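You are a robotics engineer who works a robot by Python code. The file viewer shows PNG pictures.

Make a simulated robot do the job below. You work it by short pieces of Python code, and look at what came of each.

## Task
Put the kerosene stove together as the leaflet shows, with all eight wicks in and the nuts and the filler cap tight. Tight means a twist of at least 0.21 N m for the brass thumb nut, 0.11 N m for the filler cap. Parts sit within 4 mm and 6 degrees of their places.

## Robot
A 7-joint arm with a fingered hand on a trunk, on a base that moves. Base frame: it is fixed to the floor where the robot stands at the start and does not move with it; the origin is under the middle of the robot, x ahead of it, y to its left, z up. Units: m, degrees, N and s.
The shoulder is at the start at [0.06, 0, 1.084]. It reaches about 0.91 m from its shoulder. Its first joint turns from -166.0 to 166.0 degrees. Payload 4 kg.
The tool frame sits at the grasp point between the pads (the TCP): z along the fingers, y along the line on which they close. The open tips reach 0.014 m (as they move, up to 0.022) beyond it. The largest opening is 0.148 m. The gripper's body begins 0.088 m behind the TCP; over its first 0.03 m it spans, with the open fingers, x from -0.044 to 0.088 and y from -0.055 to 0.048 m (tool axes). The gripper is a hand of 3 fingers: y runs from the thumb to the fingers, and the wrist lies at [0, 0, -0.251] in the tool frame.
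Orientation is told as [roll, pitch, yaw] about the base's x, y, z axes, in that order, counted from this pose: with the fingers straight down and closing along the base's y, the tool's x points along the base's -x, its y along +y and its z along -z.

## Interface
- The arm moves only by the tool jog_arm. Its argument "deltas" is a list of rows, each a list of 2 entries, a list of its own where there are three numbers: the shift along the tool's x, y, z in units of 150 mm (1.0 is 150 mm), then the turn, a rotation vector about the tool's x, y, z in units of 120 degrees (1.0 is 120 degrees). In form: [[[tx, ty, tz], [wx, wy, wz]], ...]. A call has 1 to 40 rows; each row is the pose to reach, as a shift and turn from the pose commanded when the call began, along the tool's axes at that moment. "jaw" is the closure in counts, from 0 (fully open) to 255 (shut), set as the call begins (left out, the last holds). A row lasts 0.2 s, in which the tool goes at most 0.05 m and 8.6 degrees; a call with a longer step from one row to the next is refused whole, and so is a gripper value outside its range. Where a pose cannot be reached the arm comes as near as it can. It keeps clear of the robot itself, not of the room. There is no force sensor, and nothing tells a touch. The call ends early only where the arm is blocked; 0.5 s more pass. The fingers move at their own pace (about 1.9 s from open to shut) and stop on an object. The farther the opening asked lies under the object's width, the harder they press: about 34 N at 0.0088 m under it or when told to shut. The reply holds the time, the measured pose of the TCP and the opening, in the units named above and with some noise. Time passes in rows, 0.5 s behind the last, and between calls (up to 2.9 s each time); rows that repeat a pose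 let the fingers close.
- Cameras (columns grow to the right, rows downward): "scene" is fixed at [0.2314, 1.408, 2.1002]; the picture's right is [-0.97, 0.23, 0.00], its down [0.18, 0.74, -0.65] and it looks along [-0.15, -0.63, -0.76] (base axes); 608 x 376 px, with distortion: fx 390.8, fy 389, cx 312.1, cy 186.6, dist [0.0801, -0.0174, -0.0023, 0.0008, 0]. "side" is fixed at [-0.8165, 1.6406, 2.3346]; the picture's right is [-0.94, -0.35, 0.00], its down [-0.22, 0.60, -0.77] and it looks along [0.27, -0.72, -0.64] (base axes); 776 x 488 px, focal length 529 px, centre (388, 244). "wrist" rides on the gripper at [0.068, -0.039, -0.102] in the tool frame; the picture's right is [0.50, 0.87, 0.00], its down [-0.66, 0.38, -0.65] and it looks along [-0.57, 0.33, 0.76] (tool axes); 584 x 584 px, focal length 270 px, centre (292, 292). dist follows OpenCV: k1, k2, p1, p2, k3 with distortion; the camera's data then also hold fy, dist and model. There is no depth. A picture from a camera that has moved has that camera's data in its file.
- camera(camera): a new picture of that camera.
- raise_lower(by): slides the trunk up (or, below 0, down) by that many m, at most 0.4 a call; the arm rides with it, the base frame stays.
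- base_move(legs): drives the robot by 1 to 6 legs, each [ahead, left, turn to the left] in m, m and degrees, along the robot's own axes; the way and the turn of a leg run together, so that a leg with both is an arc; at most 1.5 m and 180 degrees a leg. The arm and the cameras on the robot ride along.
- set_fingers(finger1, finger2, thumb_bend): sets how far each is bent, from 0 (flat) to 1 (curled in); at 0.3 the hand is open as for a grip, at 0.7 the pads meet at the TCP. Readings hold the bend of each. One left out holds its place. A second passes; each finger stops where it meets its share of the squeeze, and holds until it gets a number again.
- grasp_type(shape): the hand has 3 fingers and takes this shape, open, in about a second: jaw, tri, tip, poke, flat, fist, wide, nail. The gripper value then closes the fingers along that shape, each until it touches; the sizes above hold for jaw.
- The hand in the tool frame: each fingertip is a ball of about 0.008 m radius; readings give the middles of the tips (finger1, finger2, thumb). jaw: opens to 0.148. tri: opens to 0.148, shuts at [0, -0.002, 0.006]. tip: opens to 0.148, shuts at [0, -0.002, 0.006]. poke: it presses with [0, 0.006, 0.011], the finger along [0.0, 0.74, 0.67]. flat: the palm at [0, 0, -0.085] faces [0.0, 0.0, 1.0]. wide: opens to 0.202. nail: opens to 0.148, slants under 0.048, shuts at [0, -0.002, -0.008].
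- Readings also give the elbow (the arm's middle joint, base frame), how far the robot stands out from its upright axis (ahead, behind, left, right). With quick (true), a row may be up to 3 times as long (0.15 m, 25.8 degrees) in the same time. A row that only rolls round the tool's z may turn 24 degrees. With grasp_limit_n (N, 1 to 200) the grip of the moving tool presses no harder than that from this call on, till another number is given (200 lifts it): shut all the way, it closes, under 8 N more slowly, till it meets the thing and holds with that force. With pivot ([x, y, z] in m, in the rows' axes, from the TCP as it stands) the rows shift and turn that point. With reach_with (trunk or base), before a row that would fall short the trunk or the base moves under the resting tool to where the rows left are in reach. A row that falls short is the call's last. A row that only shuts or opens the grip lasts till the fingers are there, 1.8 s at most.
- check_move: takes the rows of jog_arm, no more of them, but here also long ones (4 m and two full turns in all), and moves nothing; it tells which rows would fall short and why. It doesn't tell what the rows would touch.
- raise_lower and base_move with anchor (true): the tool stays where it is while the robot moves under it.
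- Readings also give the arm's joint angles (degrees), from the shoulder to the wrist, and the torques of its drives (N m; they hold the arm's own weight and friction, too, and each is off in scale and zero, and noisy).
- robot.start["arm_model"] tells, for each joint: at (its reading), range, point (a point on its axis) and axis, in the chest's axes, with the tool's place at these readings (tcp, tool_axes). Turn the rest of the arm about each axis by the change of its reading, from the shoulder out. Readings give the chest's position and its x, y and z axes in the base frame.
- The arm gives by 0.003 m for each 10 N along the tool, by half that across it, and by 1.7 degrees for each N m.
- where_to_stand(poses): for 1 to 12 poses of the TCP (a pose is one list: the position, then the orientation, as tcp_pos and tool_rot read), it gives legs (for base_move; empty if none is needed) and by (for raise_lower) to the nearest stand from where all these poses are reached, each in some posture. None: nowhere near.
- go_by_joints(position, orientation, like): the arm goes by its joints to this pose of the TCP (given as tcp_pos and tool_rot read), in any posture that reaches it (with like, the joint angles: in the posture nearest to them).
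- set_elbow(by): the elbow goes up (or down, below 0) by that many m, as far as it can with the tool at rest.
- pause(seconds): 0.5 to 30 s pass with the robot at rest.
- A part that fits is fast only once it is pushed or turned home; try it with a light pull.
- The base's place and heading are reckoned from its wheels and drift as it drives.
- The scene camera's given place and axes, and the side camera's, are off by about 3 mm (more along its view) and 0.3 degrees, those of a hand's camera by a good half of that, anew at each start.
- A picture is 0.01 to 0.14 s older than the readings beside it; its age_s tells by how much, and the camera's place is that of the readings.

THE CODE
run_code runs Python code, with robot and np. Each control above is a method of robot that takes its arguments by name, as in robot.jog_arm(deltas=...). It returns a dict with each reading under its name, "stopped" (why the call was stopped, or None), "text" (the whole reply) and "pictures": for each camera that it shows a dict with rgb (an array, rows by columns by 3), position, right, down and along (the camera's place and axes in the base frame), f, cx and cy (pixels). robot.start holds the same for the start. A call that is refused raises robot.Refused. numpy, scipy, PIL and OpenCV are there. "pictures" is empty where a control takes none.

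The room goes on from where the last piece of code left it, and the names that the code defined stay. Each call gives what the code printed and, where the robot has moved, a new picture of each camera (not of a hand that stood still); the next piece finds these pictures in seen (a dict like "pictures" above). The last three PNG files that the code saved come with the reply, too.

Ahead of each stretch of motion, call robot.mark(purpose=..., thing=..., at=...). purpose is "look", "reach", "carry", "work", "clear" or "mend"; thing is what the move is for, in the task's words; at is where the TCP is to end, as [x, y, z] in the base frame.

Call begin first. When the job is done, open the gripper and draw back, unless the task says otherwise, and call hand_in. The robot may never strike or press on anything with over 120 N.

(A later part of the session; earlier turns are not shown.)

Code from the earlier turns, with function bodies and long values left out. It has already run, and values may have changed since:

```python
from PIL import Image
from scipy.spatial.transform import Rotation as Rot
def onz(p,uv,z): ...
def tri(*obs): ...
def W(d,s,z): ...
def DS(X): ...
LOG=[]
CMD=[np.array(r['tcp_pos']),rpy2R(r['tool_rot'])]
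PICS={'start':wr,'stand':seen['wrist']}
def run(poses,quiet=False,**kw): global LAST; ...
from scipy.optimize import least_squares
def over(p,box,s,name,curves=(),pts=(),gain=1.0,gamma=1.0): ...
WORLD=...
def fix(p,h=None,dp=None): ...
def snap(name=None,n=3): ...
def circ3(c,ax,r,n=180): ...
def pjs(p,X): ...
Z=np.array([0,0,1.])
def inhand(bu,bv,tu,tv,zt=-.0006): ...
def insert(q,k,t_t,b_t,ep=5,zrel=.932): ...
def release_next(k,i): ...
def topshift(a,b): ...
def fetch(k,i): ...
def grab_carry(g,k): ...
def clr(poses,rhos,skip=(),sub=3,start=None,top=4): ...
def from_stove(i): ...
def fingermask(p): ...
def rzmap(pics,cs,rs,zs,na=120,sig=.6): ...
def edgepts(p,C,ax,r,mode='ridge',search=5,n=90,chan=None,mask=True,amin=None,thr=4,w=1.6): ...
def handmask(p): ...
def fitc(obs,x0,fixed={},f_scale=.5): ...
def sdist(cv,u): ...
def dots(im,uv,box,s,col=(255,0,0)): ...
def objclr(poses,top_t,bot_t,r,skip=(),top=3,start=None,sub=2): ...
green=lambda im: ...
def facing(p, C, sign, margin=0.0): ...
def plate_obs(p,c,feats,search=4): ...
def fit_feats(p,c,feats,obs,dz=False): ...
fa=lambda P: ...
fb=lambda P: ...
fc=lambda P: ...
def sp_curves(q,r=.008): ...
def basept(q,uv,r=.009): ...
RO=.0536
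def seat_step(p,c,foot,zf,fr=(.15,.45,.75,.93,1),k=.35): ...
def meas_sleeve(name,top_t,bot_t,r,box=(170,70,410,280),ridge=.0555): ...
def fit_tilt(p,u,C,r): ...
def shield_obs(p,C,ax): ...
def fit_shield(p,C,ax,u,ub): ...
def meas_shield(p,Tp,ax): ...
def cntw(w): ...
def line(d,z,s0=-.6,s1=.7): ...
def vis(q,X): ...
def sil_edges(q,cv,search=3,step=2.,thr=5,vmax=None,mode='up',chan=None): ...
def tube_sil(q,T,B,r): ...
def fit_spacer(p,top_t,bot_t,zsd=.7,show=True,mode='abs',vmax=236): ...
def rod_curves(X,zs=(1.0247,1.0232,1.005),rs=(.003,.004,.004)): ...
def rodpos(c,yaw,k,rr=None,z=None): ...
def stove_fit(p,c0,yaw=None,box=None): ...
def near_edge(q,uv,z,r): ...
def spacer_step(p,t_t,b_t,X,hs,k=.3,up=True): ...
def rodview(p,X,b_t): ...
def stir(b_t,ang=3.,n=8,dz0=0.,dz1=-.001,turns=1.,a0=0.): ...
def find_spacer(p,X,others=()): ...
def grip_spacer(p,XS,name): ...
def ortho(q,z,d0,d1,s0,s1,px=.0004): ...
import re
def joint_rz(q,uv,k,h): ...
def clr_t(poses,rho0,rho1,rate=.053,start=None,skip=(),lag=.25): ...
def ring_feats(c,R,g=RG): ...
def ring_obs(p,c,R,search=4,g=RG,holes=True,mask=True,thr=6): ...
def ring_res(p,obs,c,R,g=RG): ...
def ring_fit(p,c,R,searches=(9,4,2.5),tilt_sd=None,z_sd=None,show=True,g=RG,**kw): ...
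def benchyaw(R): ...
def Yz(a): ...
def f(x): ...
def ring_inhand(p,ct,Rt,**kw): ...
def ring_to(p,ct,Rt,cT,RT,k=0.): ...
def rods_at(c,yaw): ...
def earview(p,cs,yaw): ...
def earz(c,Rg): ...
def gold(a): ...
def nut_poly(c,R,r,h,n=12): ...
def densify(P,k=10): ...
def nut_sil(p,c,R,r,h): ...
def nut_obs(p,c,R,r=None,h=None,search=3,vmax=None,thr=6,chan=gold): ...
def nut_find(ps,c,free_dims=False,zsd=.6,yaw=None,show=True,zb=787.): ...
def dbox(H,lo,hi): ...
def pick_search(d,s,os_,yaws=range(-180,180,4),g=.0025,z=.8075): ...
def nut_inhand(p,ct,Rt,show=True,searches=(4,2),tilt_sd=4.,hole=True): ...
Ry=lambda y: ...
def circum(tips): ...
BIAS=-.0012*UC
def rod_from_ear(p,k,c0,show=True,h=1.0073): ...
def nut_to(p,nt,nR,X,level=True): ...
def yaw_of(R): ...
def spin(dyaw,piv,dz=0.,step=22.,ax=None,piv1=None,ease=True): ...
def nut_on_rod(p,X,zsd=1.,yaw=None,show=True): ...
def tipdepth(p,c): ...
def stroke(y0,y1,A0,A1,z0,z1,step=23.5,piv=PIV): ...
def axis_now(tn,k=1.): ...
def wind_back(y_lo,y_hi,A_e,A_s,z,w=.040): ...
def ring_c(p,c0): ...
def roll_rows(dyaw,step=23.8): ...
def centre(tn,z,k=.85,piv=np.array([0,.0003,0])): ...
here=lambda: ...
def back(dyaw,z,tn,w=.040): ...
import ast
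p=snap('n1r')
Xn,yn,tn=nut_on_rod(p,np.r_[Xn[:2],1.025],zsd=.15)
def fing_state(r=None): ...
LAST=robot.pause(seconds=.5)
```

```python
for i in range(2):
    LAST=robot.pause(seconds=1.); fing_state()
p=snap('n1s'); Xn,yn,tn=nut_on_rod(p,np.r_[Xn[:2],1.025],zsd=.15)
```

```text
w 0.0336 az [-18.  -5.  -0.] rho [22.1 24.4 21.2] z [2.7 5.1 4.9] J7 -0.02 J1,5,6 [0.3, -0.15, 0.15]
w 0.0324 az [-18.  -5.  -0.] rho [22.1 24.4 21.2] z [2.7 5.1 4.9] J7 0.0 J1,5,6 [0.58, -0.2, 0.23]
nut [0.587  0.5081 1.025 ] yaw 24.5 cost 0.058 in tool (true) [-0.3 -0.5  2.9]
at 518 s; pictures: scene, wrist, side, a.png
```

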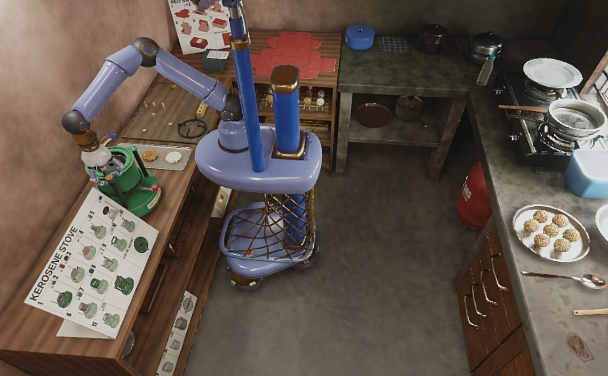

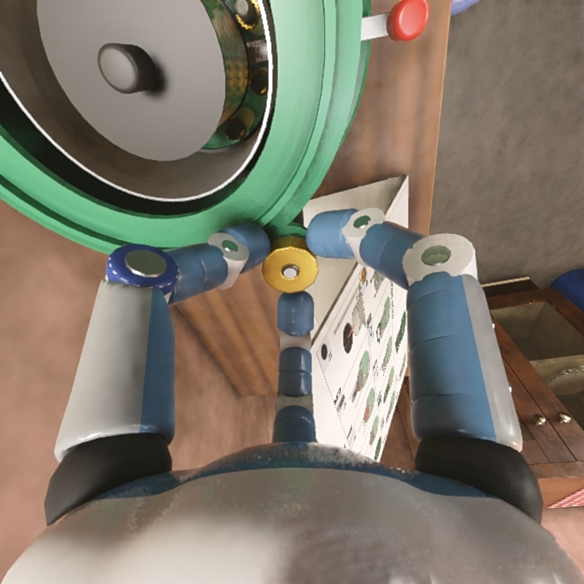

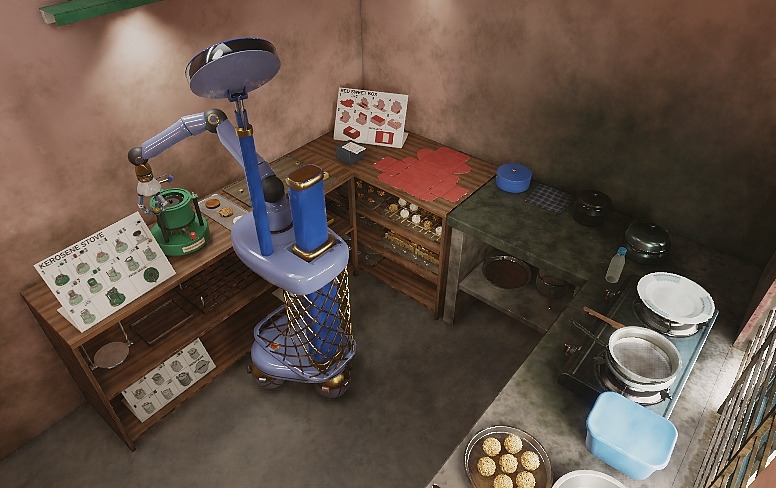

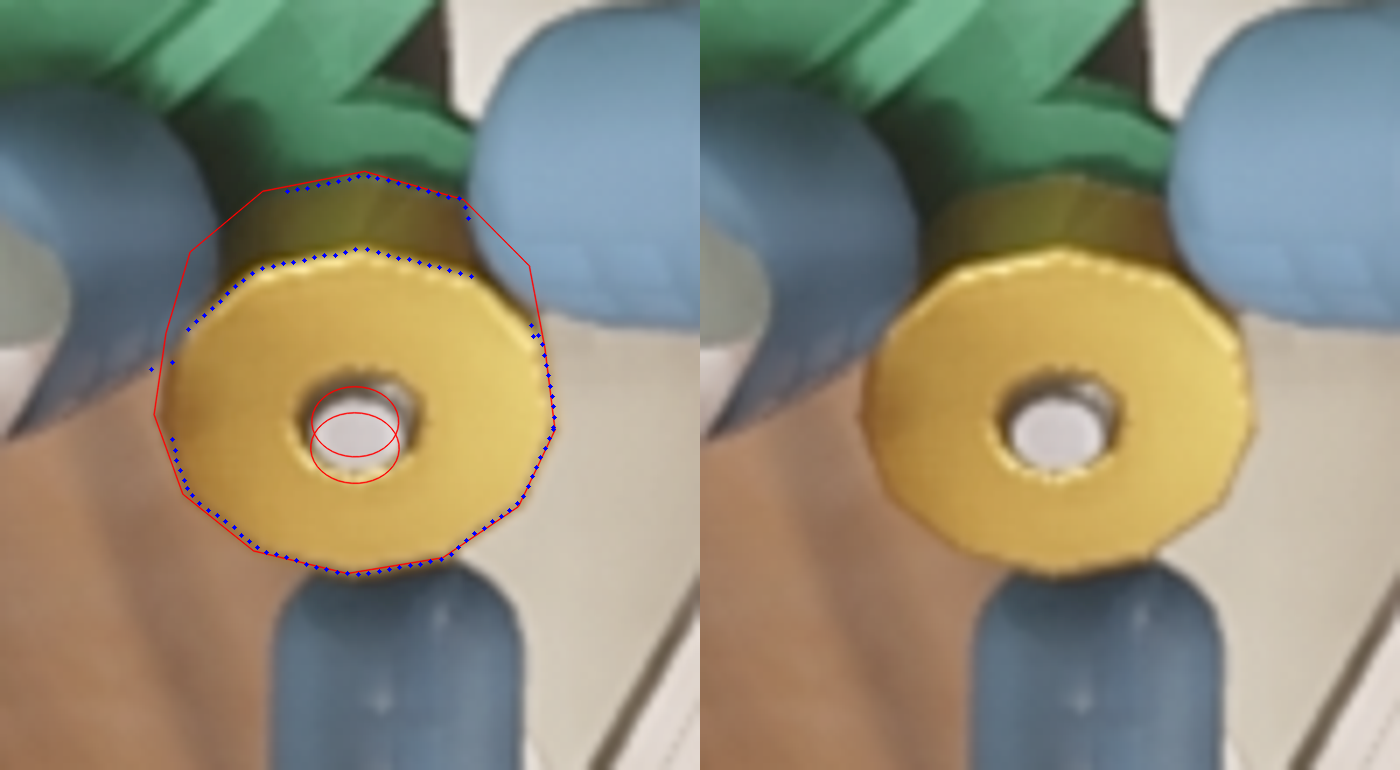

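```python
run([(np.r_[CMD[0][:2],1.0285],CMD[1].copy())]*2,jaw=cntw(.042),quiet=True); fing_state()
```

```text
w 0.0429 az [-2.  1.  2.] rho [28.5 28.5 30.5] z [5.5 6.4 6.2] J7 0.0 J1,5,6 [-0.1, 0.0, -0.01]
at 519 s; pictures: scene, wrist, side
```

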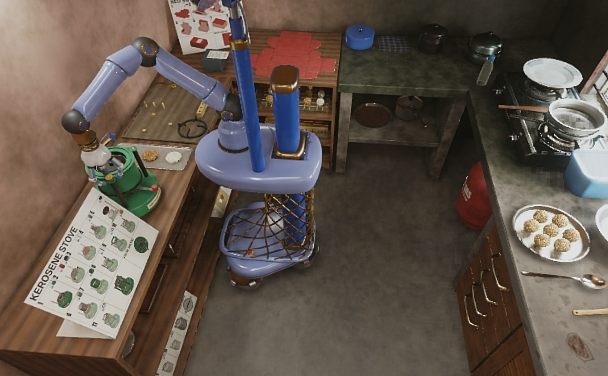

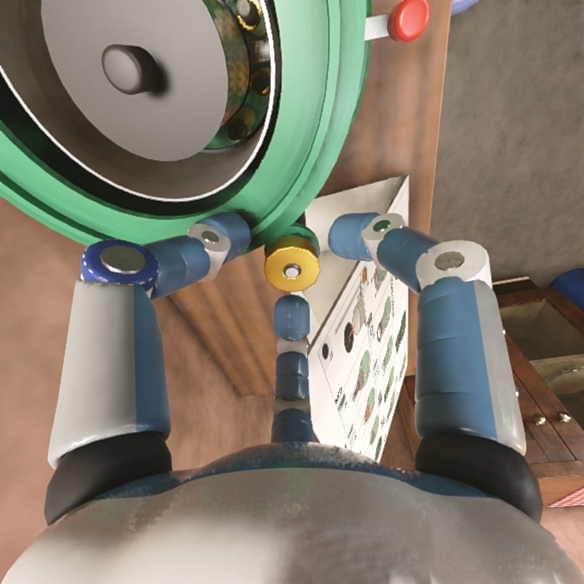

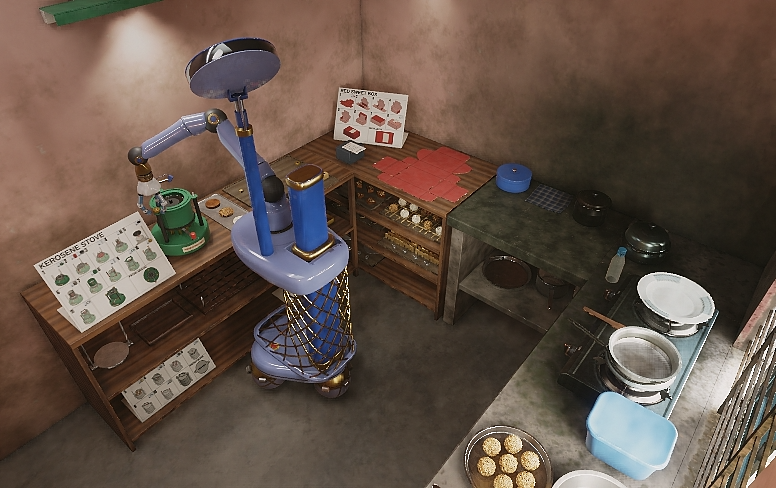

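```python
run(roll_rows(85),quiet=True)
p=snap('n1t'); Xn,yn,tn=nut_on_rod(p,np.r_[Xn[:2],1.025],zsd=.15,show=False); print(DS(ring_c(p,W(.6284,.4156,1.0072))[0]))
run([centre(tn,1.0275,k=.7)],quiet=True)
y_prev=yn
run(here()*2+roll_rows(-340),jaw=255,grasp_limit_n=12); fing_state()
p=snap('n1u'); Xn,yn,tn=nut_on_rod(p,np.r_[Xn[:2],1.0243],zsd=.15); print('expected yaw',(y_prev-340)%30,DS(ring_c(p,W(.6284,.4156,1.0072))[0]))
```

```text
nut [0.5857 0.5063 1.025 ] yaw 25.3 cost 0.034 in tool (true) [ 0.5 -0.9  4. ]
[0.6266 0.4166 1.0072]
t 525.9 stopped None tcp [0.7159, 0.2999, 1.0361] ds [0.5811 0.5146 1.0361] rot [-1.0, 0.0, 132.9] w 0.0082 bend [0.75, 0.71, 0.73]
   q [-35.6, 28.8, 3.4, 91.0, -1.4, 59.3, 157.5] tau [9.98, -4.97, -9.28, 0.88, -4.02, 0.55, 0.36] err_mm [-2.3  8.1  8.6] trunk [-0.572, 0.018]
w 0.0082 az [-90.  -3.  -8.] rho [15.2  6.4  4.5] z [-4.1  4.   2.1] J7 0.36 J1,5,6 [9.98, -4.02, 0.55]
nut [0.5876 0.5043 1.0243] yaw 1.8 cost 0.01 in tool (true) [11.1  4.9 11.7]
expected yaw 15.30928862665985 [0.632  0.4156 1.0072]
at 526 s; pictures: scene, wrist, side, a.png
```

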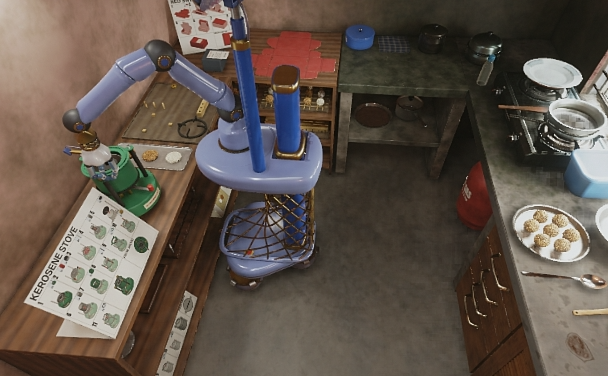

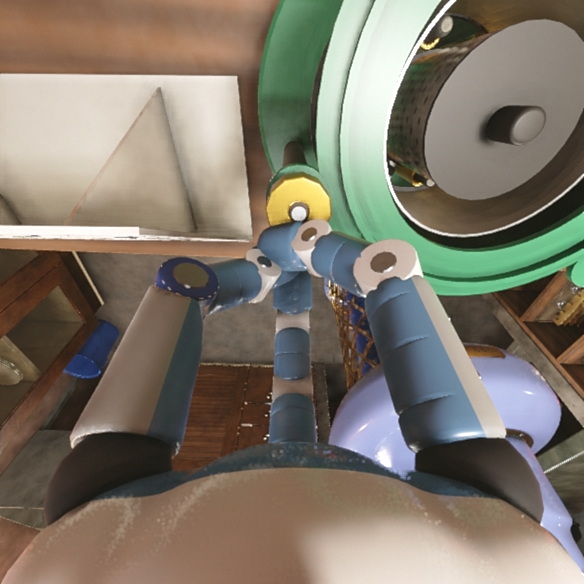

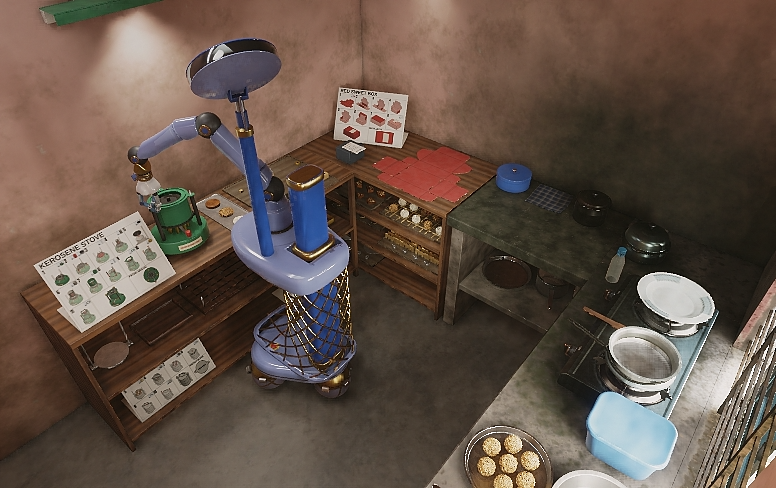

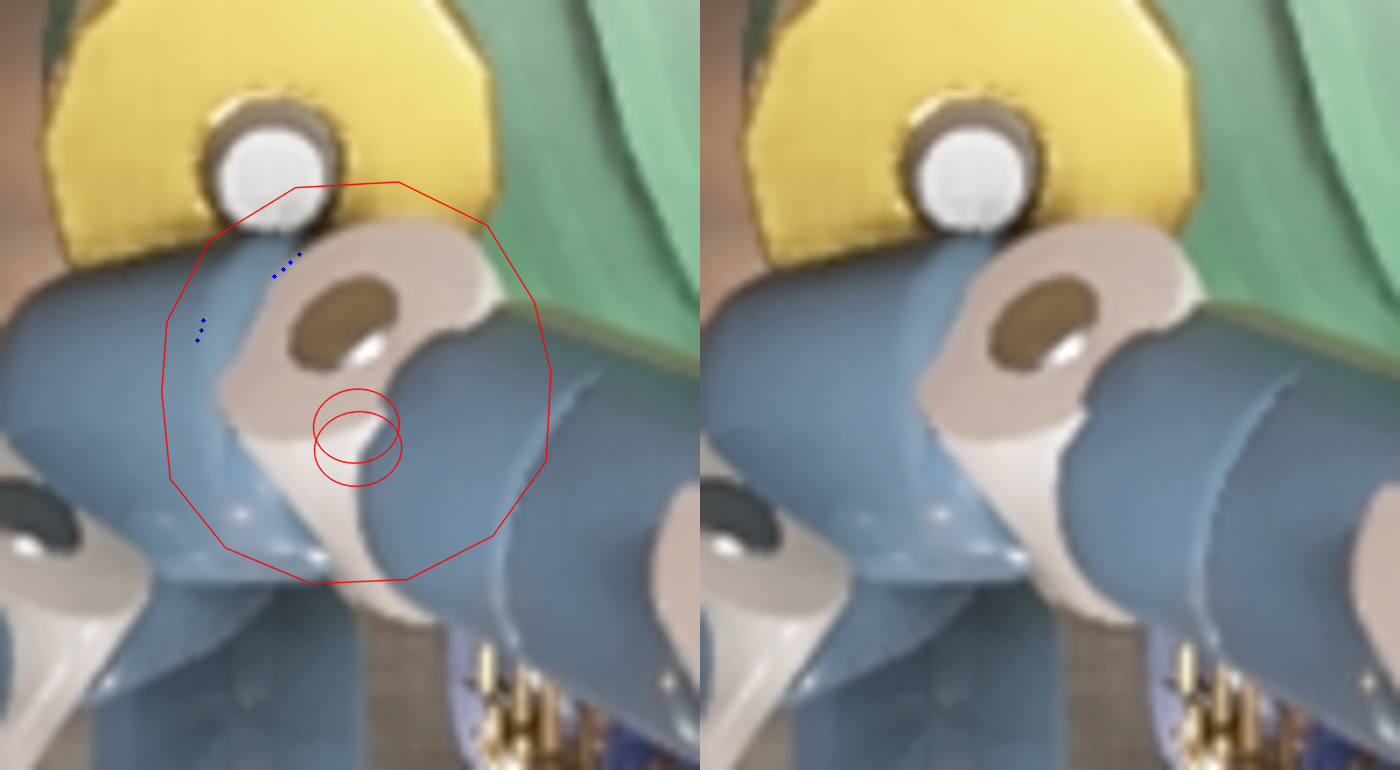

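```python
Xg=onz(p,np.array((299.5,211.0)),1.0245); print('nut approx',DS(Xg))
best=None
for dd in (0,.005,.01,.015):
    for ds_ in (-.01,-.005,0):
        try:
            c,Rg,obs=ring_fit(p,W(.628+dd,.416+ds_,1.0072),Yz(-18.8-6),searches=(12,6,3,2),holes=False,show=False,tilt_sd=3.)
            n=sum(len(v) for v in obs.values()); r=np.median(np.abs(ring_res(p,obs,c,Rg)))
            if best is None or n/(r+.2)>best[0]: best=(n/(r+.2),c,Rg)
        except Exception as e: pass
c,Rg,obs=ring_fit(p,best[1],best[2],searches=(2,),holes=False,tilt_sd=3.); print(DS(c),np.degrees(DS(Rg[:,2]))[:2])
Image.fromarray(np.hstack([over(seen['side'],(130,150,230,270),7,None),over(seen['scene'],(70,110,170,230),7,None)])).save('b.png')
```

```text
nut approx [0.6069 0.5109 1.0245]
res 0.13 {'o': 8, 'i': 12}
res 0.13 {'o': 14, 'i': 12, 'e1': 3, 'e2': 3}
res 0.32 {'o': 13, 'i': 17, 'e1': 4}
res 0.09 {'o': 14, 'i': 13}
res 0.13 {'o': 14, 'i': 13}
res 0.11 {'o': 13, 'i': 13, 'e2': 3}
res 0.11 {'o': 14, 'i': 14}
res 0.35 {'o': 13, 'i': 17, 'e1': 4}
res 0.1 {'o': 13, 'i': 12, 'e1': 3, 'e2': 3}
res 0.25 {'o': 16, 'i': 11, 'e1': 6}
res 0.08 {'o': 10, 'e1': 3}
res 0.27 {'o': 14, 'i': 12, 'e1': 3}
res 0.12 {'o': 13, 'i': 12, 'e1': 3, 'e2': 3}
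[0.6449 0.4222 1.0162] [ 4.2083 -1.9151]
at 526 s; pictures: a.png, b.png
```

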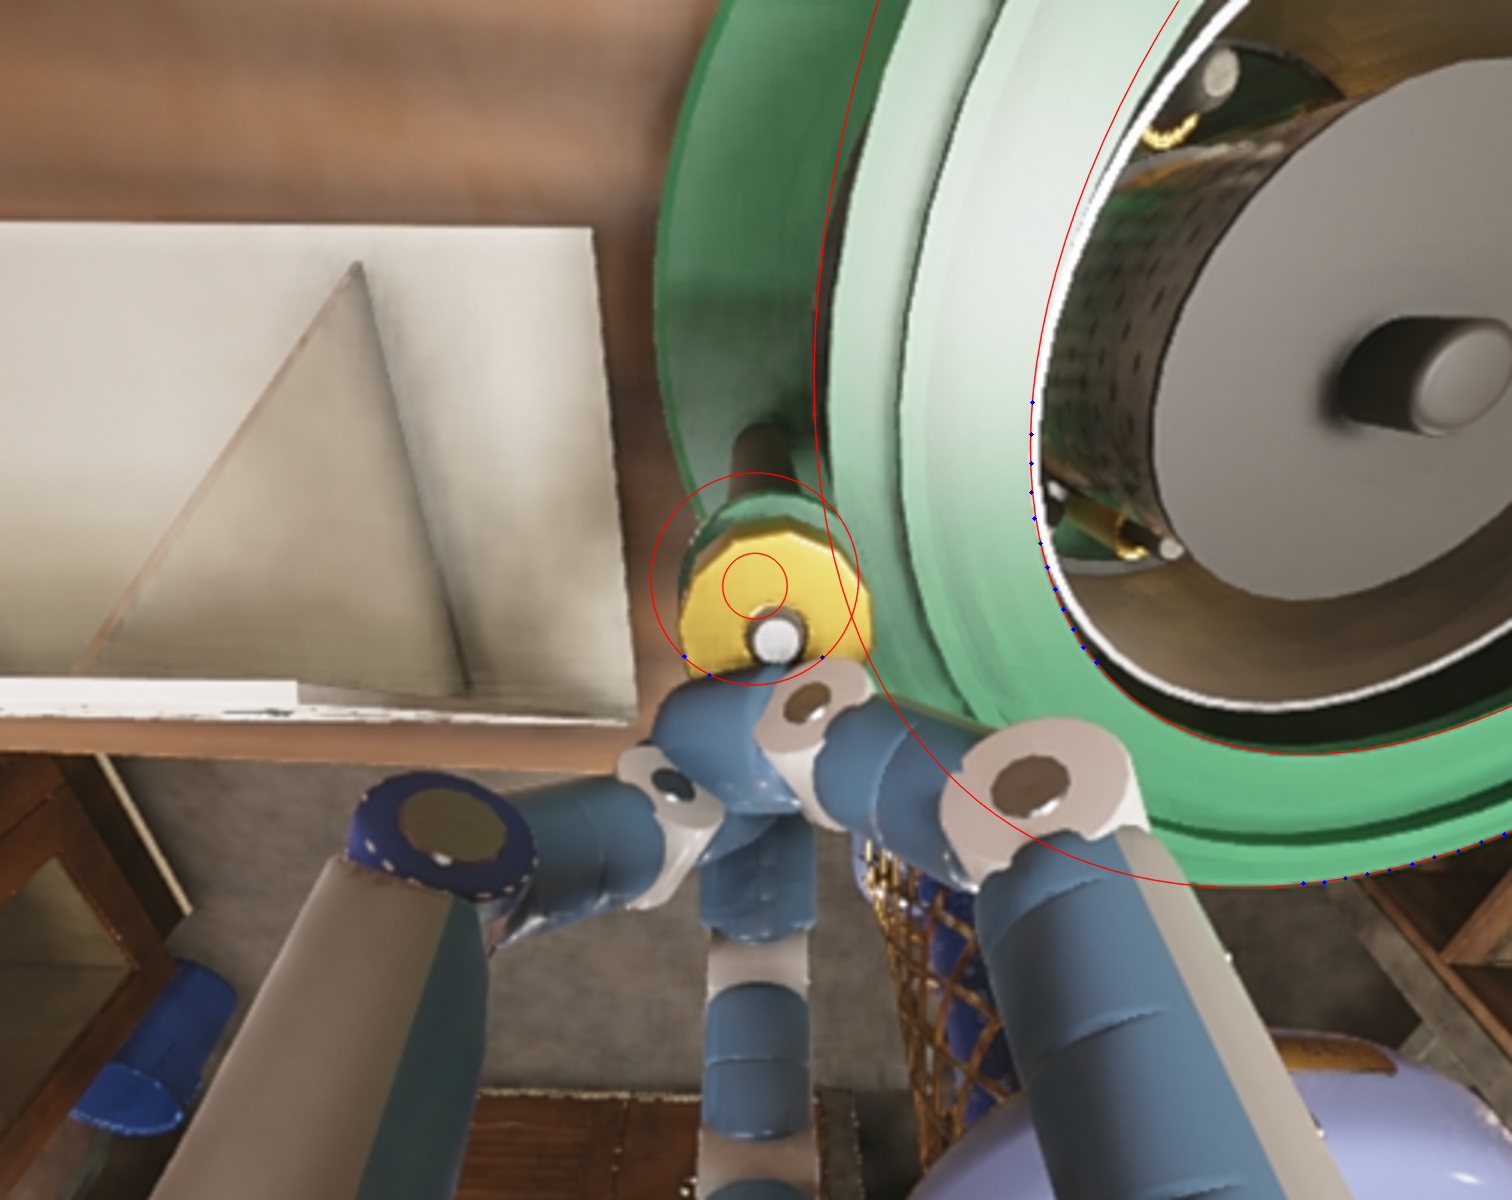

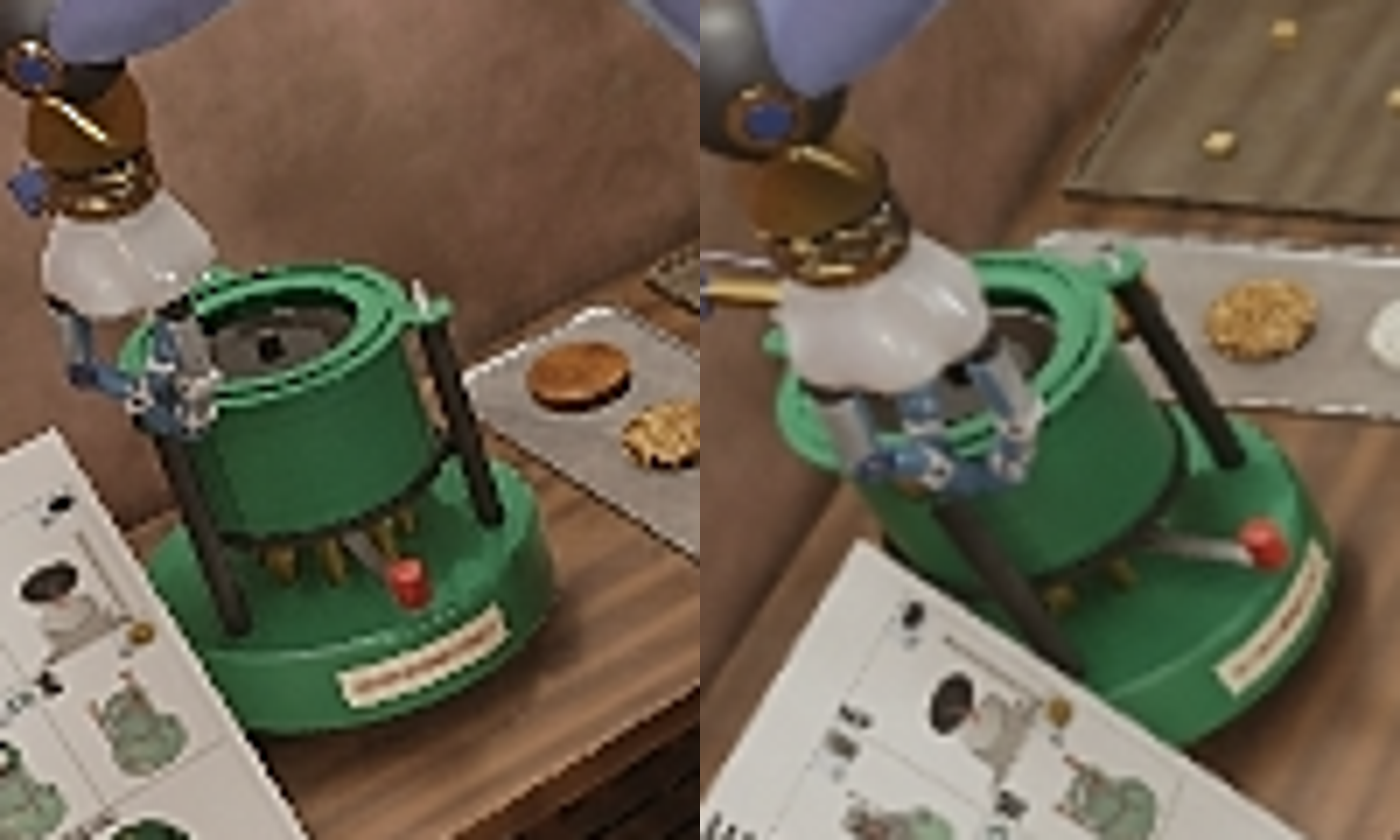

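```python
def px3(L): return np.array(L,float)/3+[40,0]
uo=px3([(908,2),(880,75),(857,165),(838,275),(829,380),(832,470),(1305,884),(1390,873),(1480,845)])
ui=px3([(1228,2),(1160,90),(1100,195),(1050,310),(1032,420),(1040,545),(1075,630),(1150,710),(1270,752),(1400,745),(1500,712)])
us=px3([(1240,5),(1165,100),(1105,200),(1055,320),(1038,430),(1045,540),(1085,630),(1160,690),(1270,708),(1390,690),(1500,645)])
def f(x):
    c=x[:3]/1000; ax=Rot.from_rotvec(np.radians([x[3],x[4],0])).as_matrix()[:,2]
    return np.r_[sdist(pjs(p,circ3(c,ax,.086,300)),uo),sdist(pjs(p,circ3(c,ax,.0578,300)),ui),sdist(pjs(p,circ3(c-ax*.0141,ax,RO,300)),us)]
s=least_squares(f,np.r_[W(.64,.42,1.0072)*1000,0,0],loss='soft_l1'); x=s.x; ax=Rot.from_rotvec(np.radians([x[3],x[4],0])).as_matrix()[:,2]
print(DS(x[:3]/1000),np.degrees(DS(ax))[:2],np.abs(s.fun).round(1))
print(DS(p['tcp']),DS(CMD[0]))
Image.fromarray(over(p,(240,0,584,330),4,None,curves=[circ3(x[:3]/1000,ax,.086),circ3(x[:3]/1000,ax,.0578),circ3(x[:3]/1000-ax*.0141,ax,RO)])).save('a.png')
```

```text
[0.6403 0.4196 1.0132] [2.4559 0.6766] [2.5 3.1 1.9 0.6 0.1 0.8 0.3 0.4 0.7 2.3 0.5 0.2 2.  0.4 1.4 3.4 3.9 3.1 2.2 2.6 0.9 1.2 1.  0.  0.6 0.6 2.2 2.6 0.9 1.2 1.8]
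[0.5812 0.5137 1.036 ] [0.5859 0.5077 1.0275]
at 526 s; pictures: a.png
```

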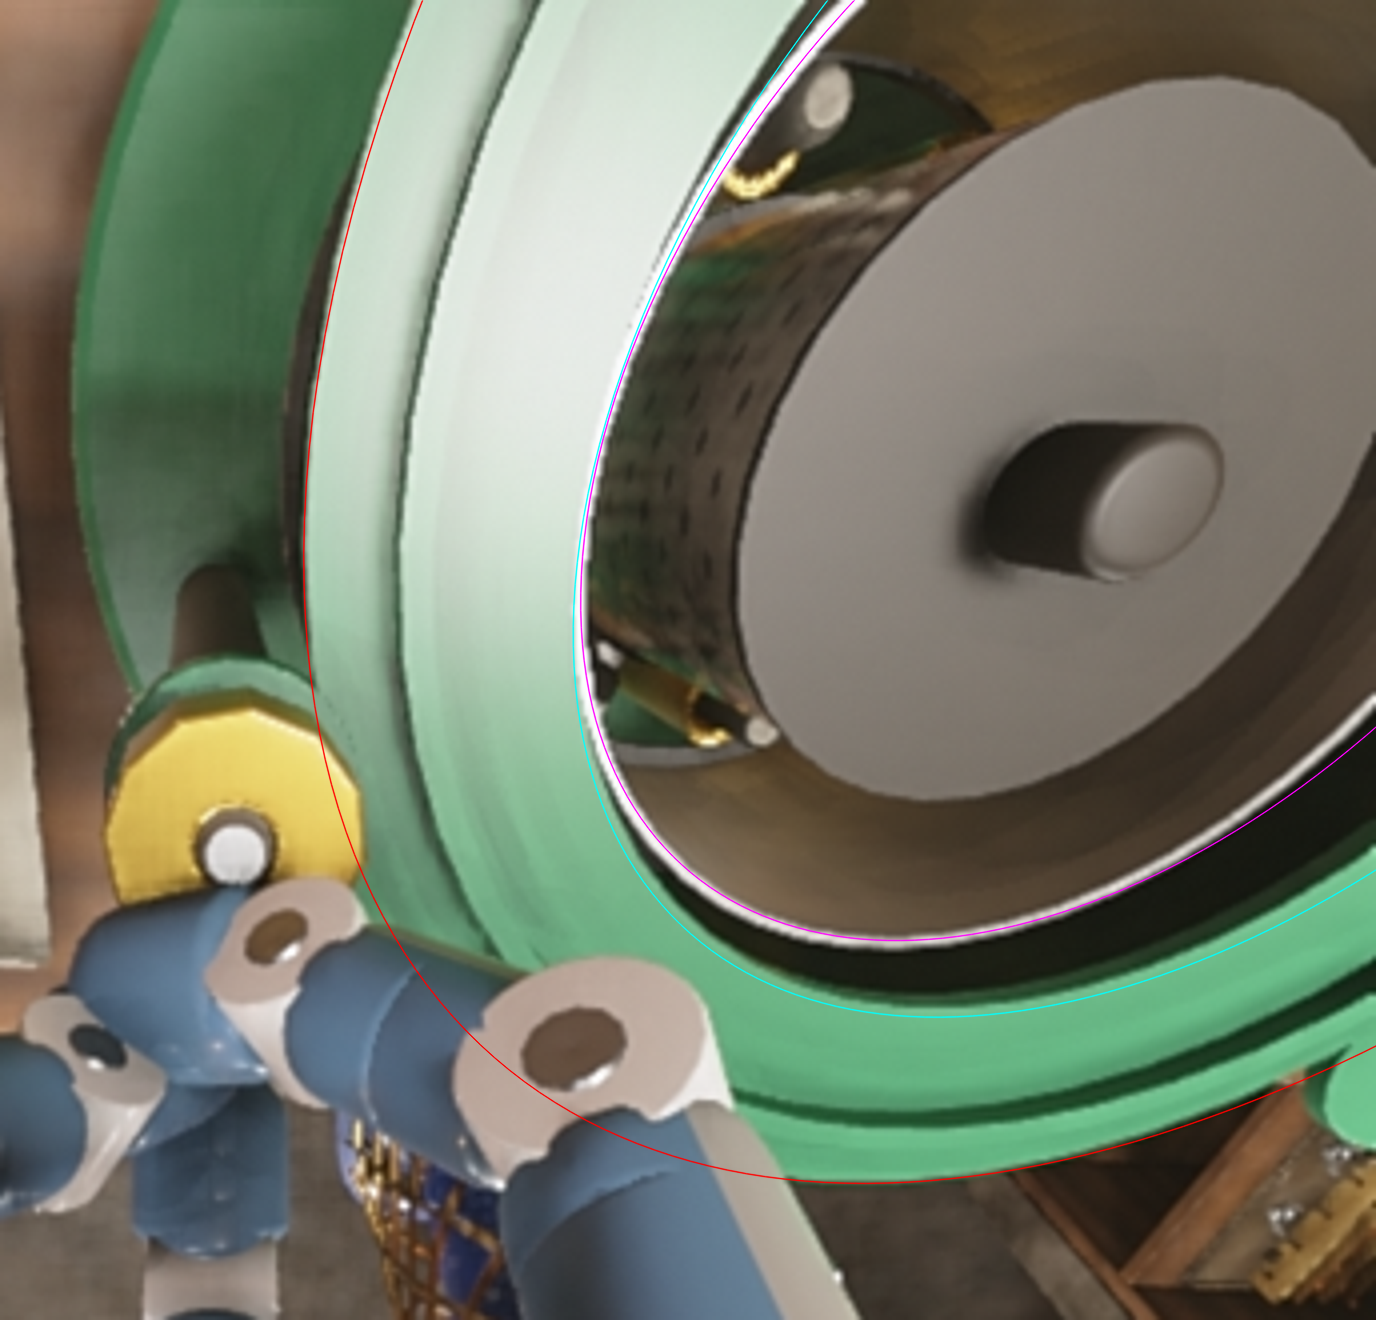

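```python
P0,R0=CMD[0].copy(),CMD[1].copy()
robot.mark(purpose='mend',thing='brass thumb nut',at=[float(v) for v in P0+W(-.02,.006,.022)])
offs=[(-.002,.002,.002),(-.0045,.004,.004),(-.007,.0055,.006),(-.010,.006,.007),(-.013,.006,.008),(-.016,.006,.009),(-.019,.006,.011),(-.021,.006,.015),(-.021,.006,.021)]
run([(P0+W(*o),R0) for o in offs]); fing_state()
p=snap('n1v')
```

```text
t 528.4 stopped None tcp [0.7023, 0.3022, 1.0482] ds [0.5674 0.5124 1.0482] rot [-0.1, 0.0, 132.2] w 0.0 bend [0.74, 0.7, 0.7]
   q [-37.2, 26.4, 3.1, 92.4, -1.6, 61.0, 159.7] tau [0.04, -14.42, 0.45, -6.15, 0.01, -0.03, -0.03] err_mm [ 2.  -2.1 -0.3] trunk [-0.572, 0.018]
w 0.0 az [-91. -43. 195.] rho [12.   9.   1.1] z [1.1 7.5 4. ] J7 -0.03 J1,5,6 [0.04, 0.01, -0.03]
at 528 s; pictures: scene, wrist, side
```

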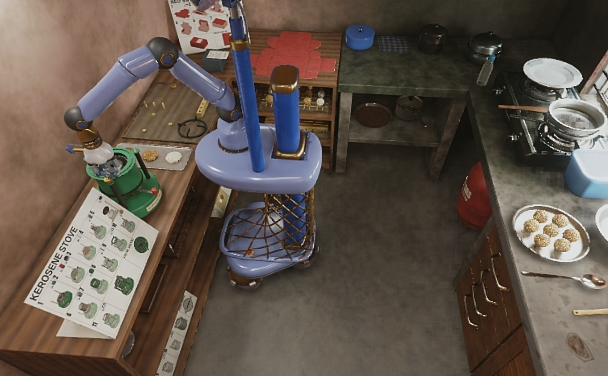

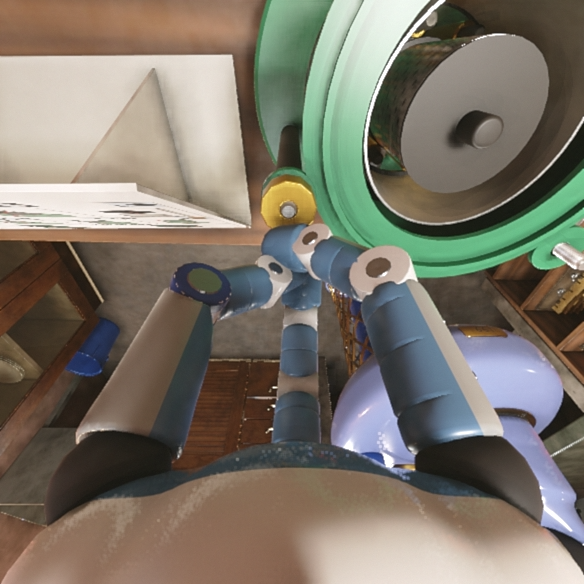

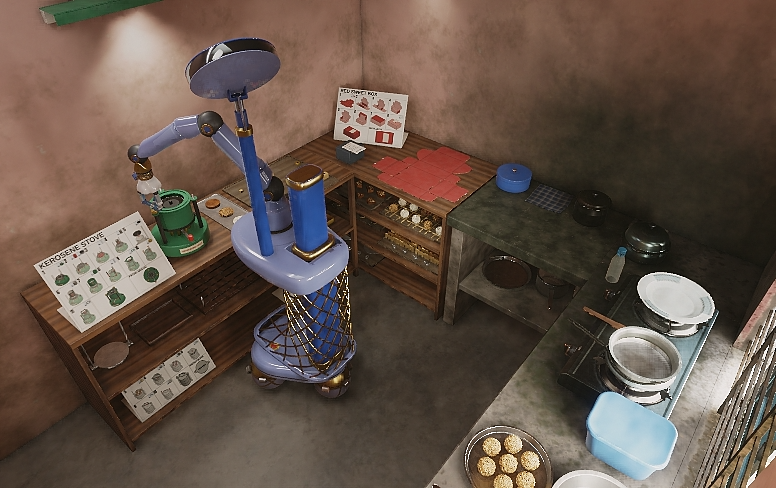

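```python
Xg=onz(p,np.array((288,208.0)),1.024); print('nut approx',DS(Xg))
Xn,yn,tn=nut_on_rod(p,np.r_[Xg[:2],1.024],zsd=.15)
import shutil; shutil.copy('a.png','b.png')
C0=onz(p,np.array((486,131.)),1.006); print('knob',DS(C0))
c,r,k=ring_c(p,C0); print('ring',DS(c),r,k)
cc=c+p['R']@BIAS; print('rod az',np.degrees(np.arctan2(*DS(Xn-cc)[[1,0]]))-120,np.linalg.norm((Xn-cc)[:2]))
Image.fromarray(over(p,(240,0,584,300),4,None,curves=[circ3(cc,Z,.086),circ3(cc,Z,.0578),circ3(np.r_[cc[:2],.9931],Z,RO),circ3(np.r_[cc[:2],1.006],Z,.006)])).save('a.png')
```

```text
nut approx [0.589  0.5144 1.024 ]
nut [0.5879 0.5142 1.024 ] yaw 16.7 cost 0.037 in tool (true) [ 18.3 -12.   23.6]
knob [0.6203 0.423  1.006 ]
ring [0.622  0.4222 1.0072] 0.1721636233203911 117
rod az -10.316746328260379 0.09777513954320642
at 528 s; pictures: b.png, a.png
```

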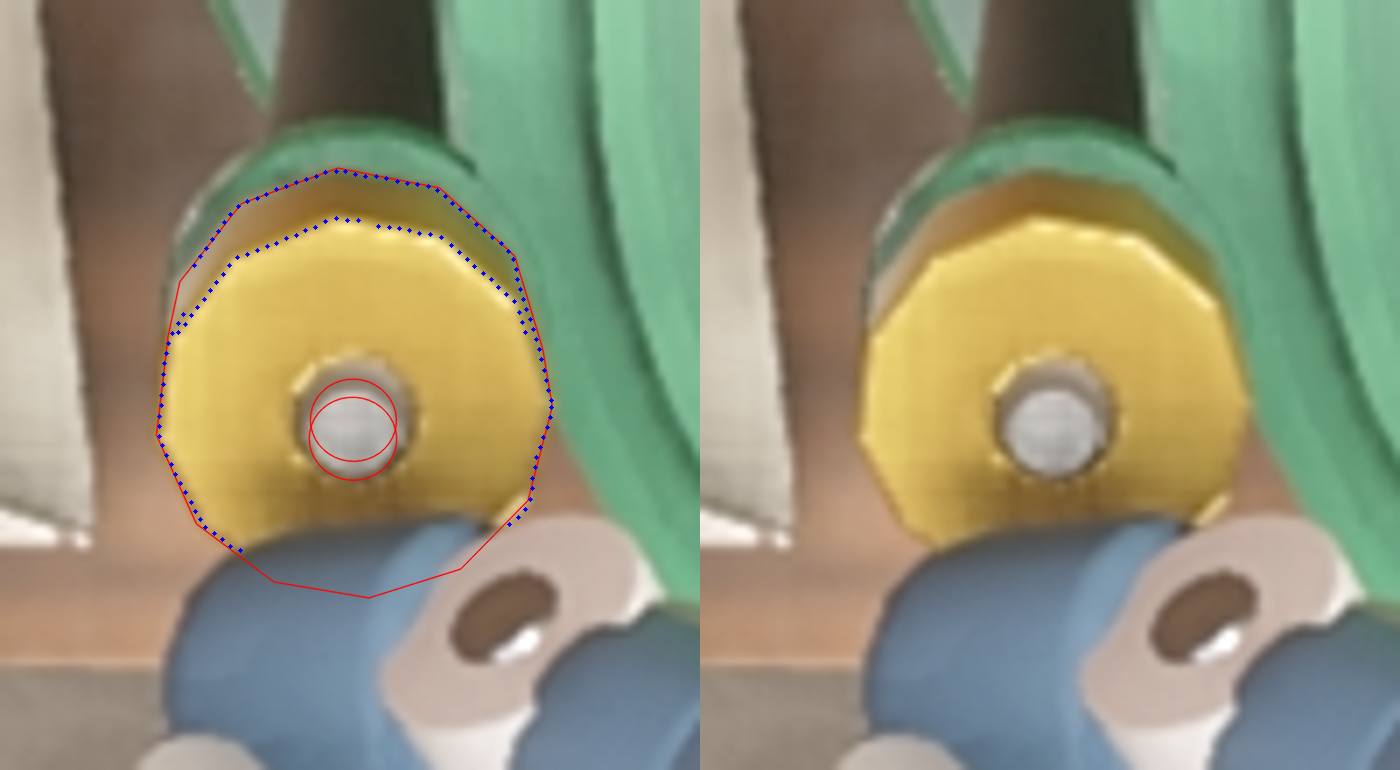

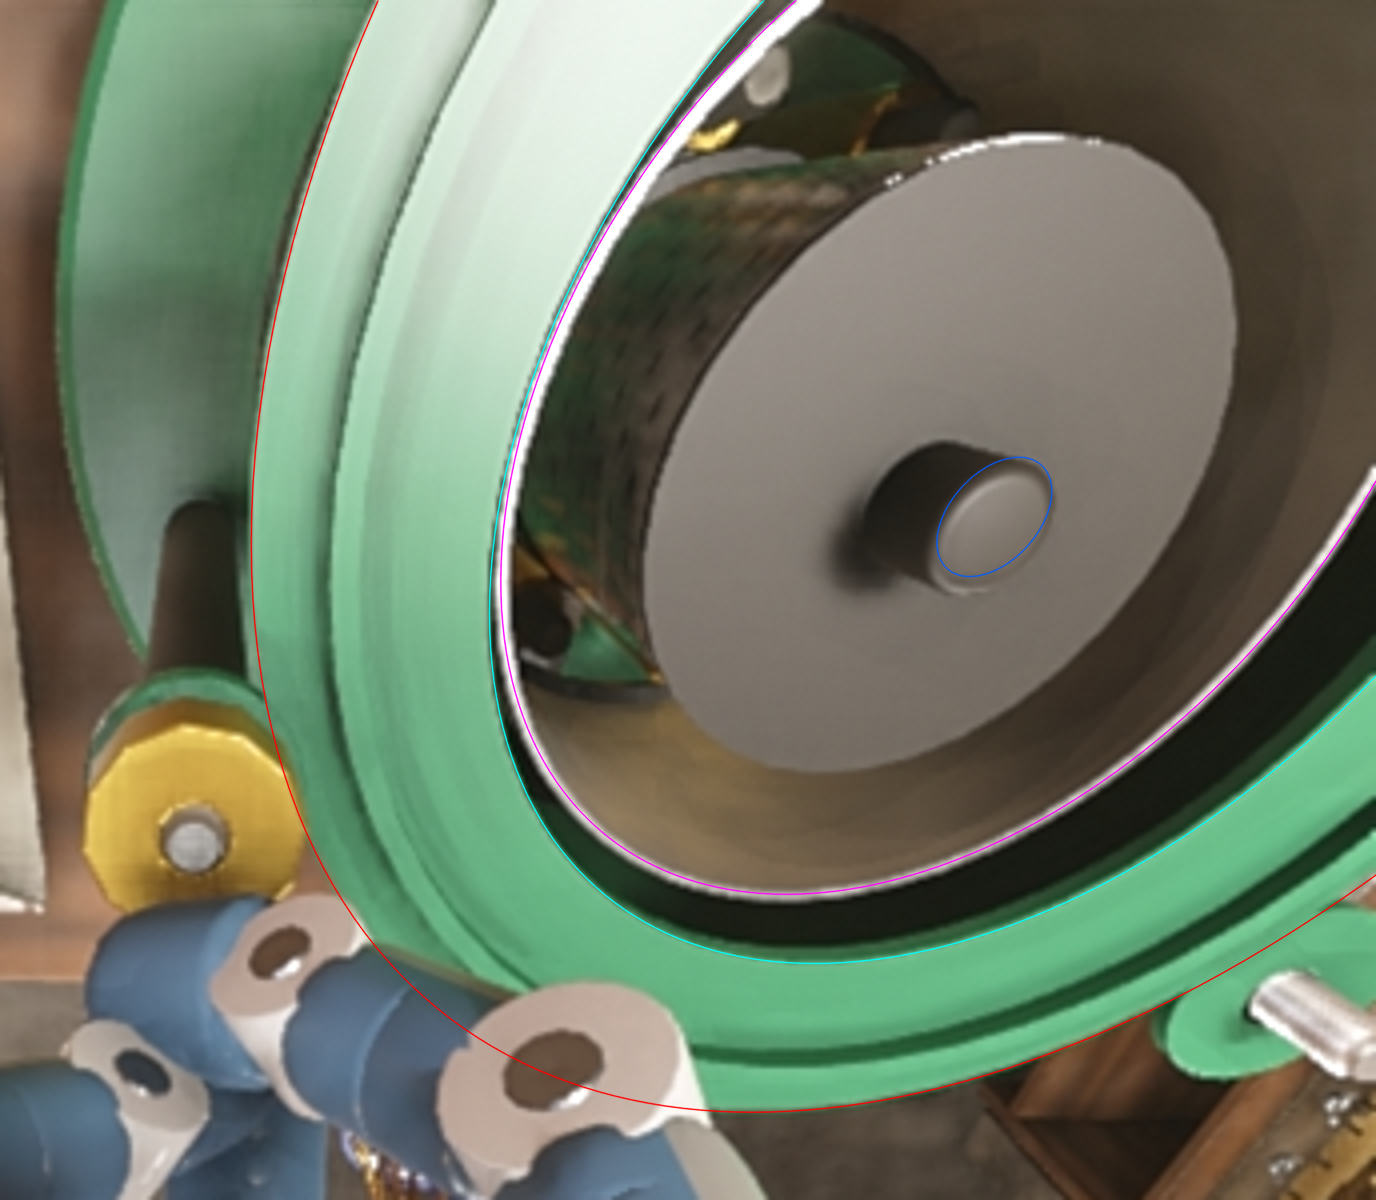

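```python
for nm,uv,z in (('base far',(234,55),.78),('base near',(250,227),.78),('top',(136,184),1.04),('top',(136,184),1.0),('top',(136,184),.98)): print(nm,z,DS(onz(p,np.array(uv,float),z)).round(4))
q=fix(PICS['n1u']); print(DS(tri((p,np.array((136,183.5))),(q,np.array((139,227.))))[0]) if True else '')
Image.fromarray(np.vstack([over(p,(0,150,280,260),4,None),over(q,(0,190,280,300),4,None)])).save('a.png')
```

```text
base far 0.78 [0.6457 0.5734 0.78  ]
base near 0.78 [0.452  0.5726 0.78  ]
top 1.04 [0.6047 0.5752 1.04  ]
top 1.0 [0.5905 0.5976 1.    ]
top 0.98 [0.5834 0.6088 0.98  ]
[0.606  0.5735 1.043 ]
at 528 s; pictures: a.png
```

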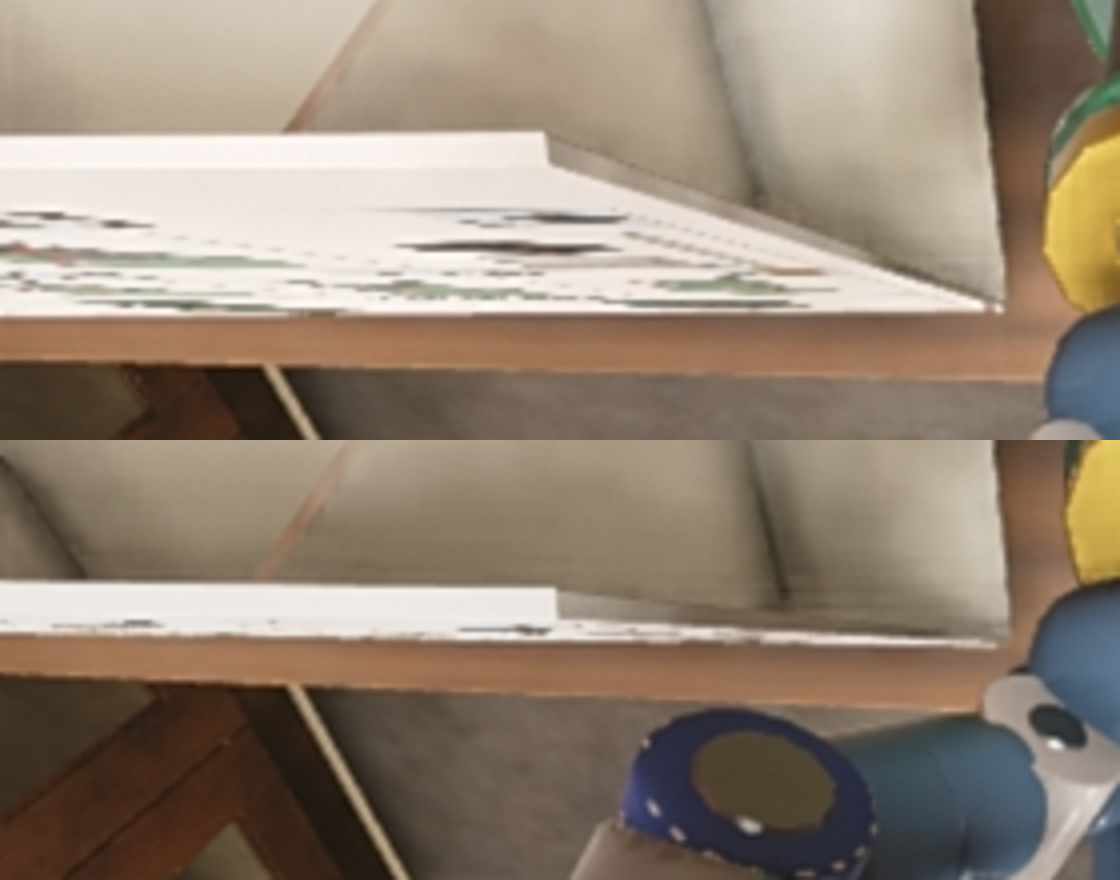

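```python
CS=np.r_[c[:2],0]; SY=-10.3
def set_stove(CS,SY):
    for k in ('ring','flange','shield','outer','inner','spreader','sknob','plate','tank'):
        if k in WORLD: WORLD[k]=(np.r_[CS[:2],0],)+tuple(WORLD[k][1:])
    for k,nm in enumerate('ABC'):
        X=rods_at(CS,SY)[k]
        for pre in ('ear','rod','sp','nut'):
            if pre+nm in WORLD: WORLD[pre+nm]=(X,)+tuple(WORLD[pre+nm][1:])
WORLD['ring']=(CS,.0765,1.003,1.0119)
WORLD['nutB']=(CS,.0139,1.007,1.025); set_stove(CS,SY)
for i,t in enumerate(np.linspace(0,.25,6)): WORLD['leaf%d'%i]=(W(.604-.15*t,.5765,0),.003,.78,1.043-.263*t)
Xt=Xn-p['R']@BIAS
y0=yaw_of(CMD[1])-360; P0=CMD[0].copy(); err=np.array([.0008,-.0015,0]); P1=np.r_[Xt[:2],1.042]-err
n=14; st=np.ones(n); st[0]=.6; st[-1]=.6; f=np.cumsum(st)/st.sum()
ps=[(P0+(P1-P0)*t,Ry(y0+(61-y0)*t)) for t in f]
clr(ps,.029)
robot.mark(purpose='reach',thing='brass thumb nut',at=[float(v) for v in np.r_[Xt[:2],1.026]])
run(ps,jaw=cntw(.040),grasp_limit_n=200,quick=True); fing_state()
p=snap('n1w'); Xn,yn,tn=nut_on_rod(p,np.r_[Xn[:2],1.0245],zsd=.15); print(DS(ring_c(p,CS)[0]))
```

```text
clear [('nutB', 0.0059), ('rodB', 0.0074), ('leaf0', 0.0103), ('ring', 0.0162)]
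t 531.7 stopped None tcp [0.7227, 0.296, 1.0419] ds [0.5888 0.5131 1.0419] rot [0.1, -0.3, 61.1] w 0.0401 bend [0.59, 0.59, 0.59]
   q [2.5, 46.1, 64.9, 88.2, -42.8, 73.2, -101.7] tau [-0.04, -15.09, 4.62, -4.88, 0.06, -0.1, 0.02] err_mm [ 0.1 -2.4 -0.1] trunk [-0.572, 0.018]
w 0.0401 az [-1.  1.  0.] rho [26.9 27.6 27.8] z [5.3 5.  6.5] J7 0.02 J1,5,6 [-0.04, 0.06, -0.1]
nut [0.5876 0.5149 1.0244] yaw 17.5 cost 0.058 in tool (true) [ 0.3  0.5 17.6]
[0.621  0.4228 1.0072]
at 532 s; pictures: scene, wrist, side, a.png
```

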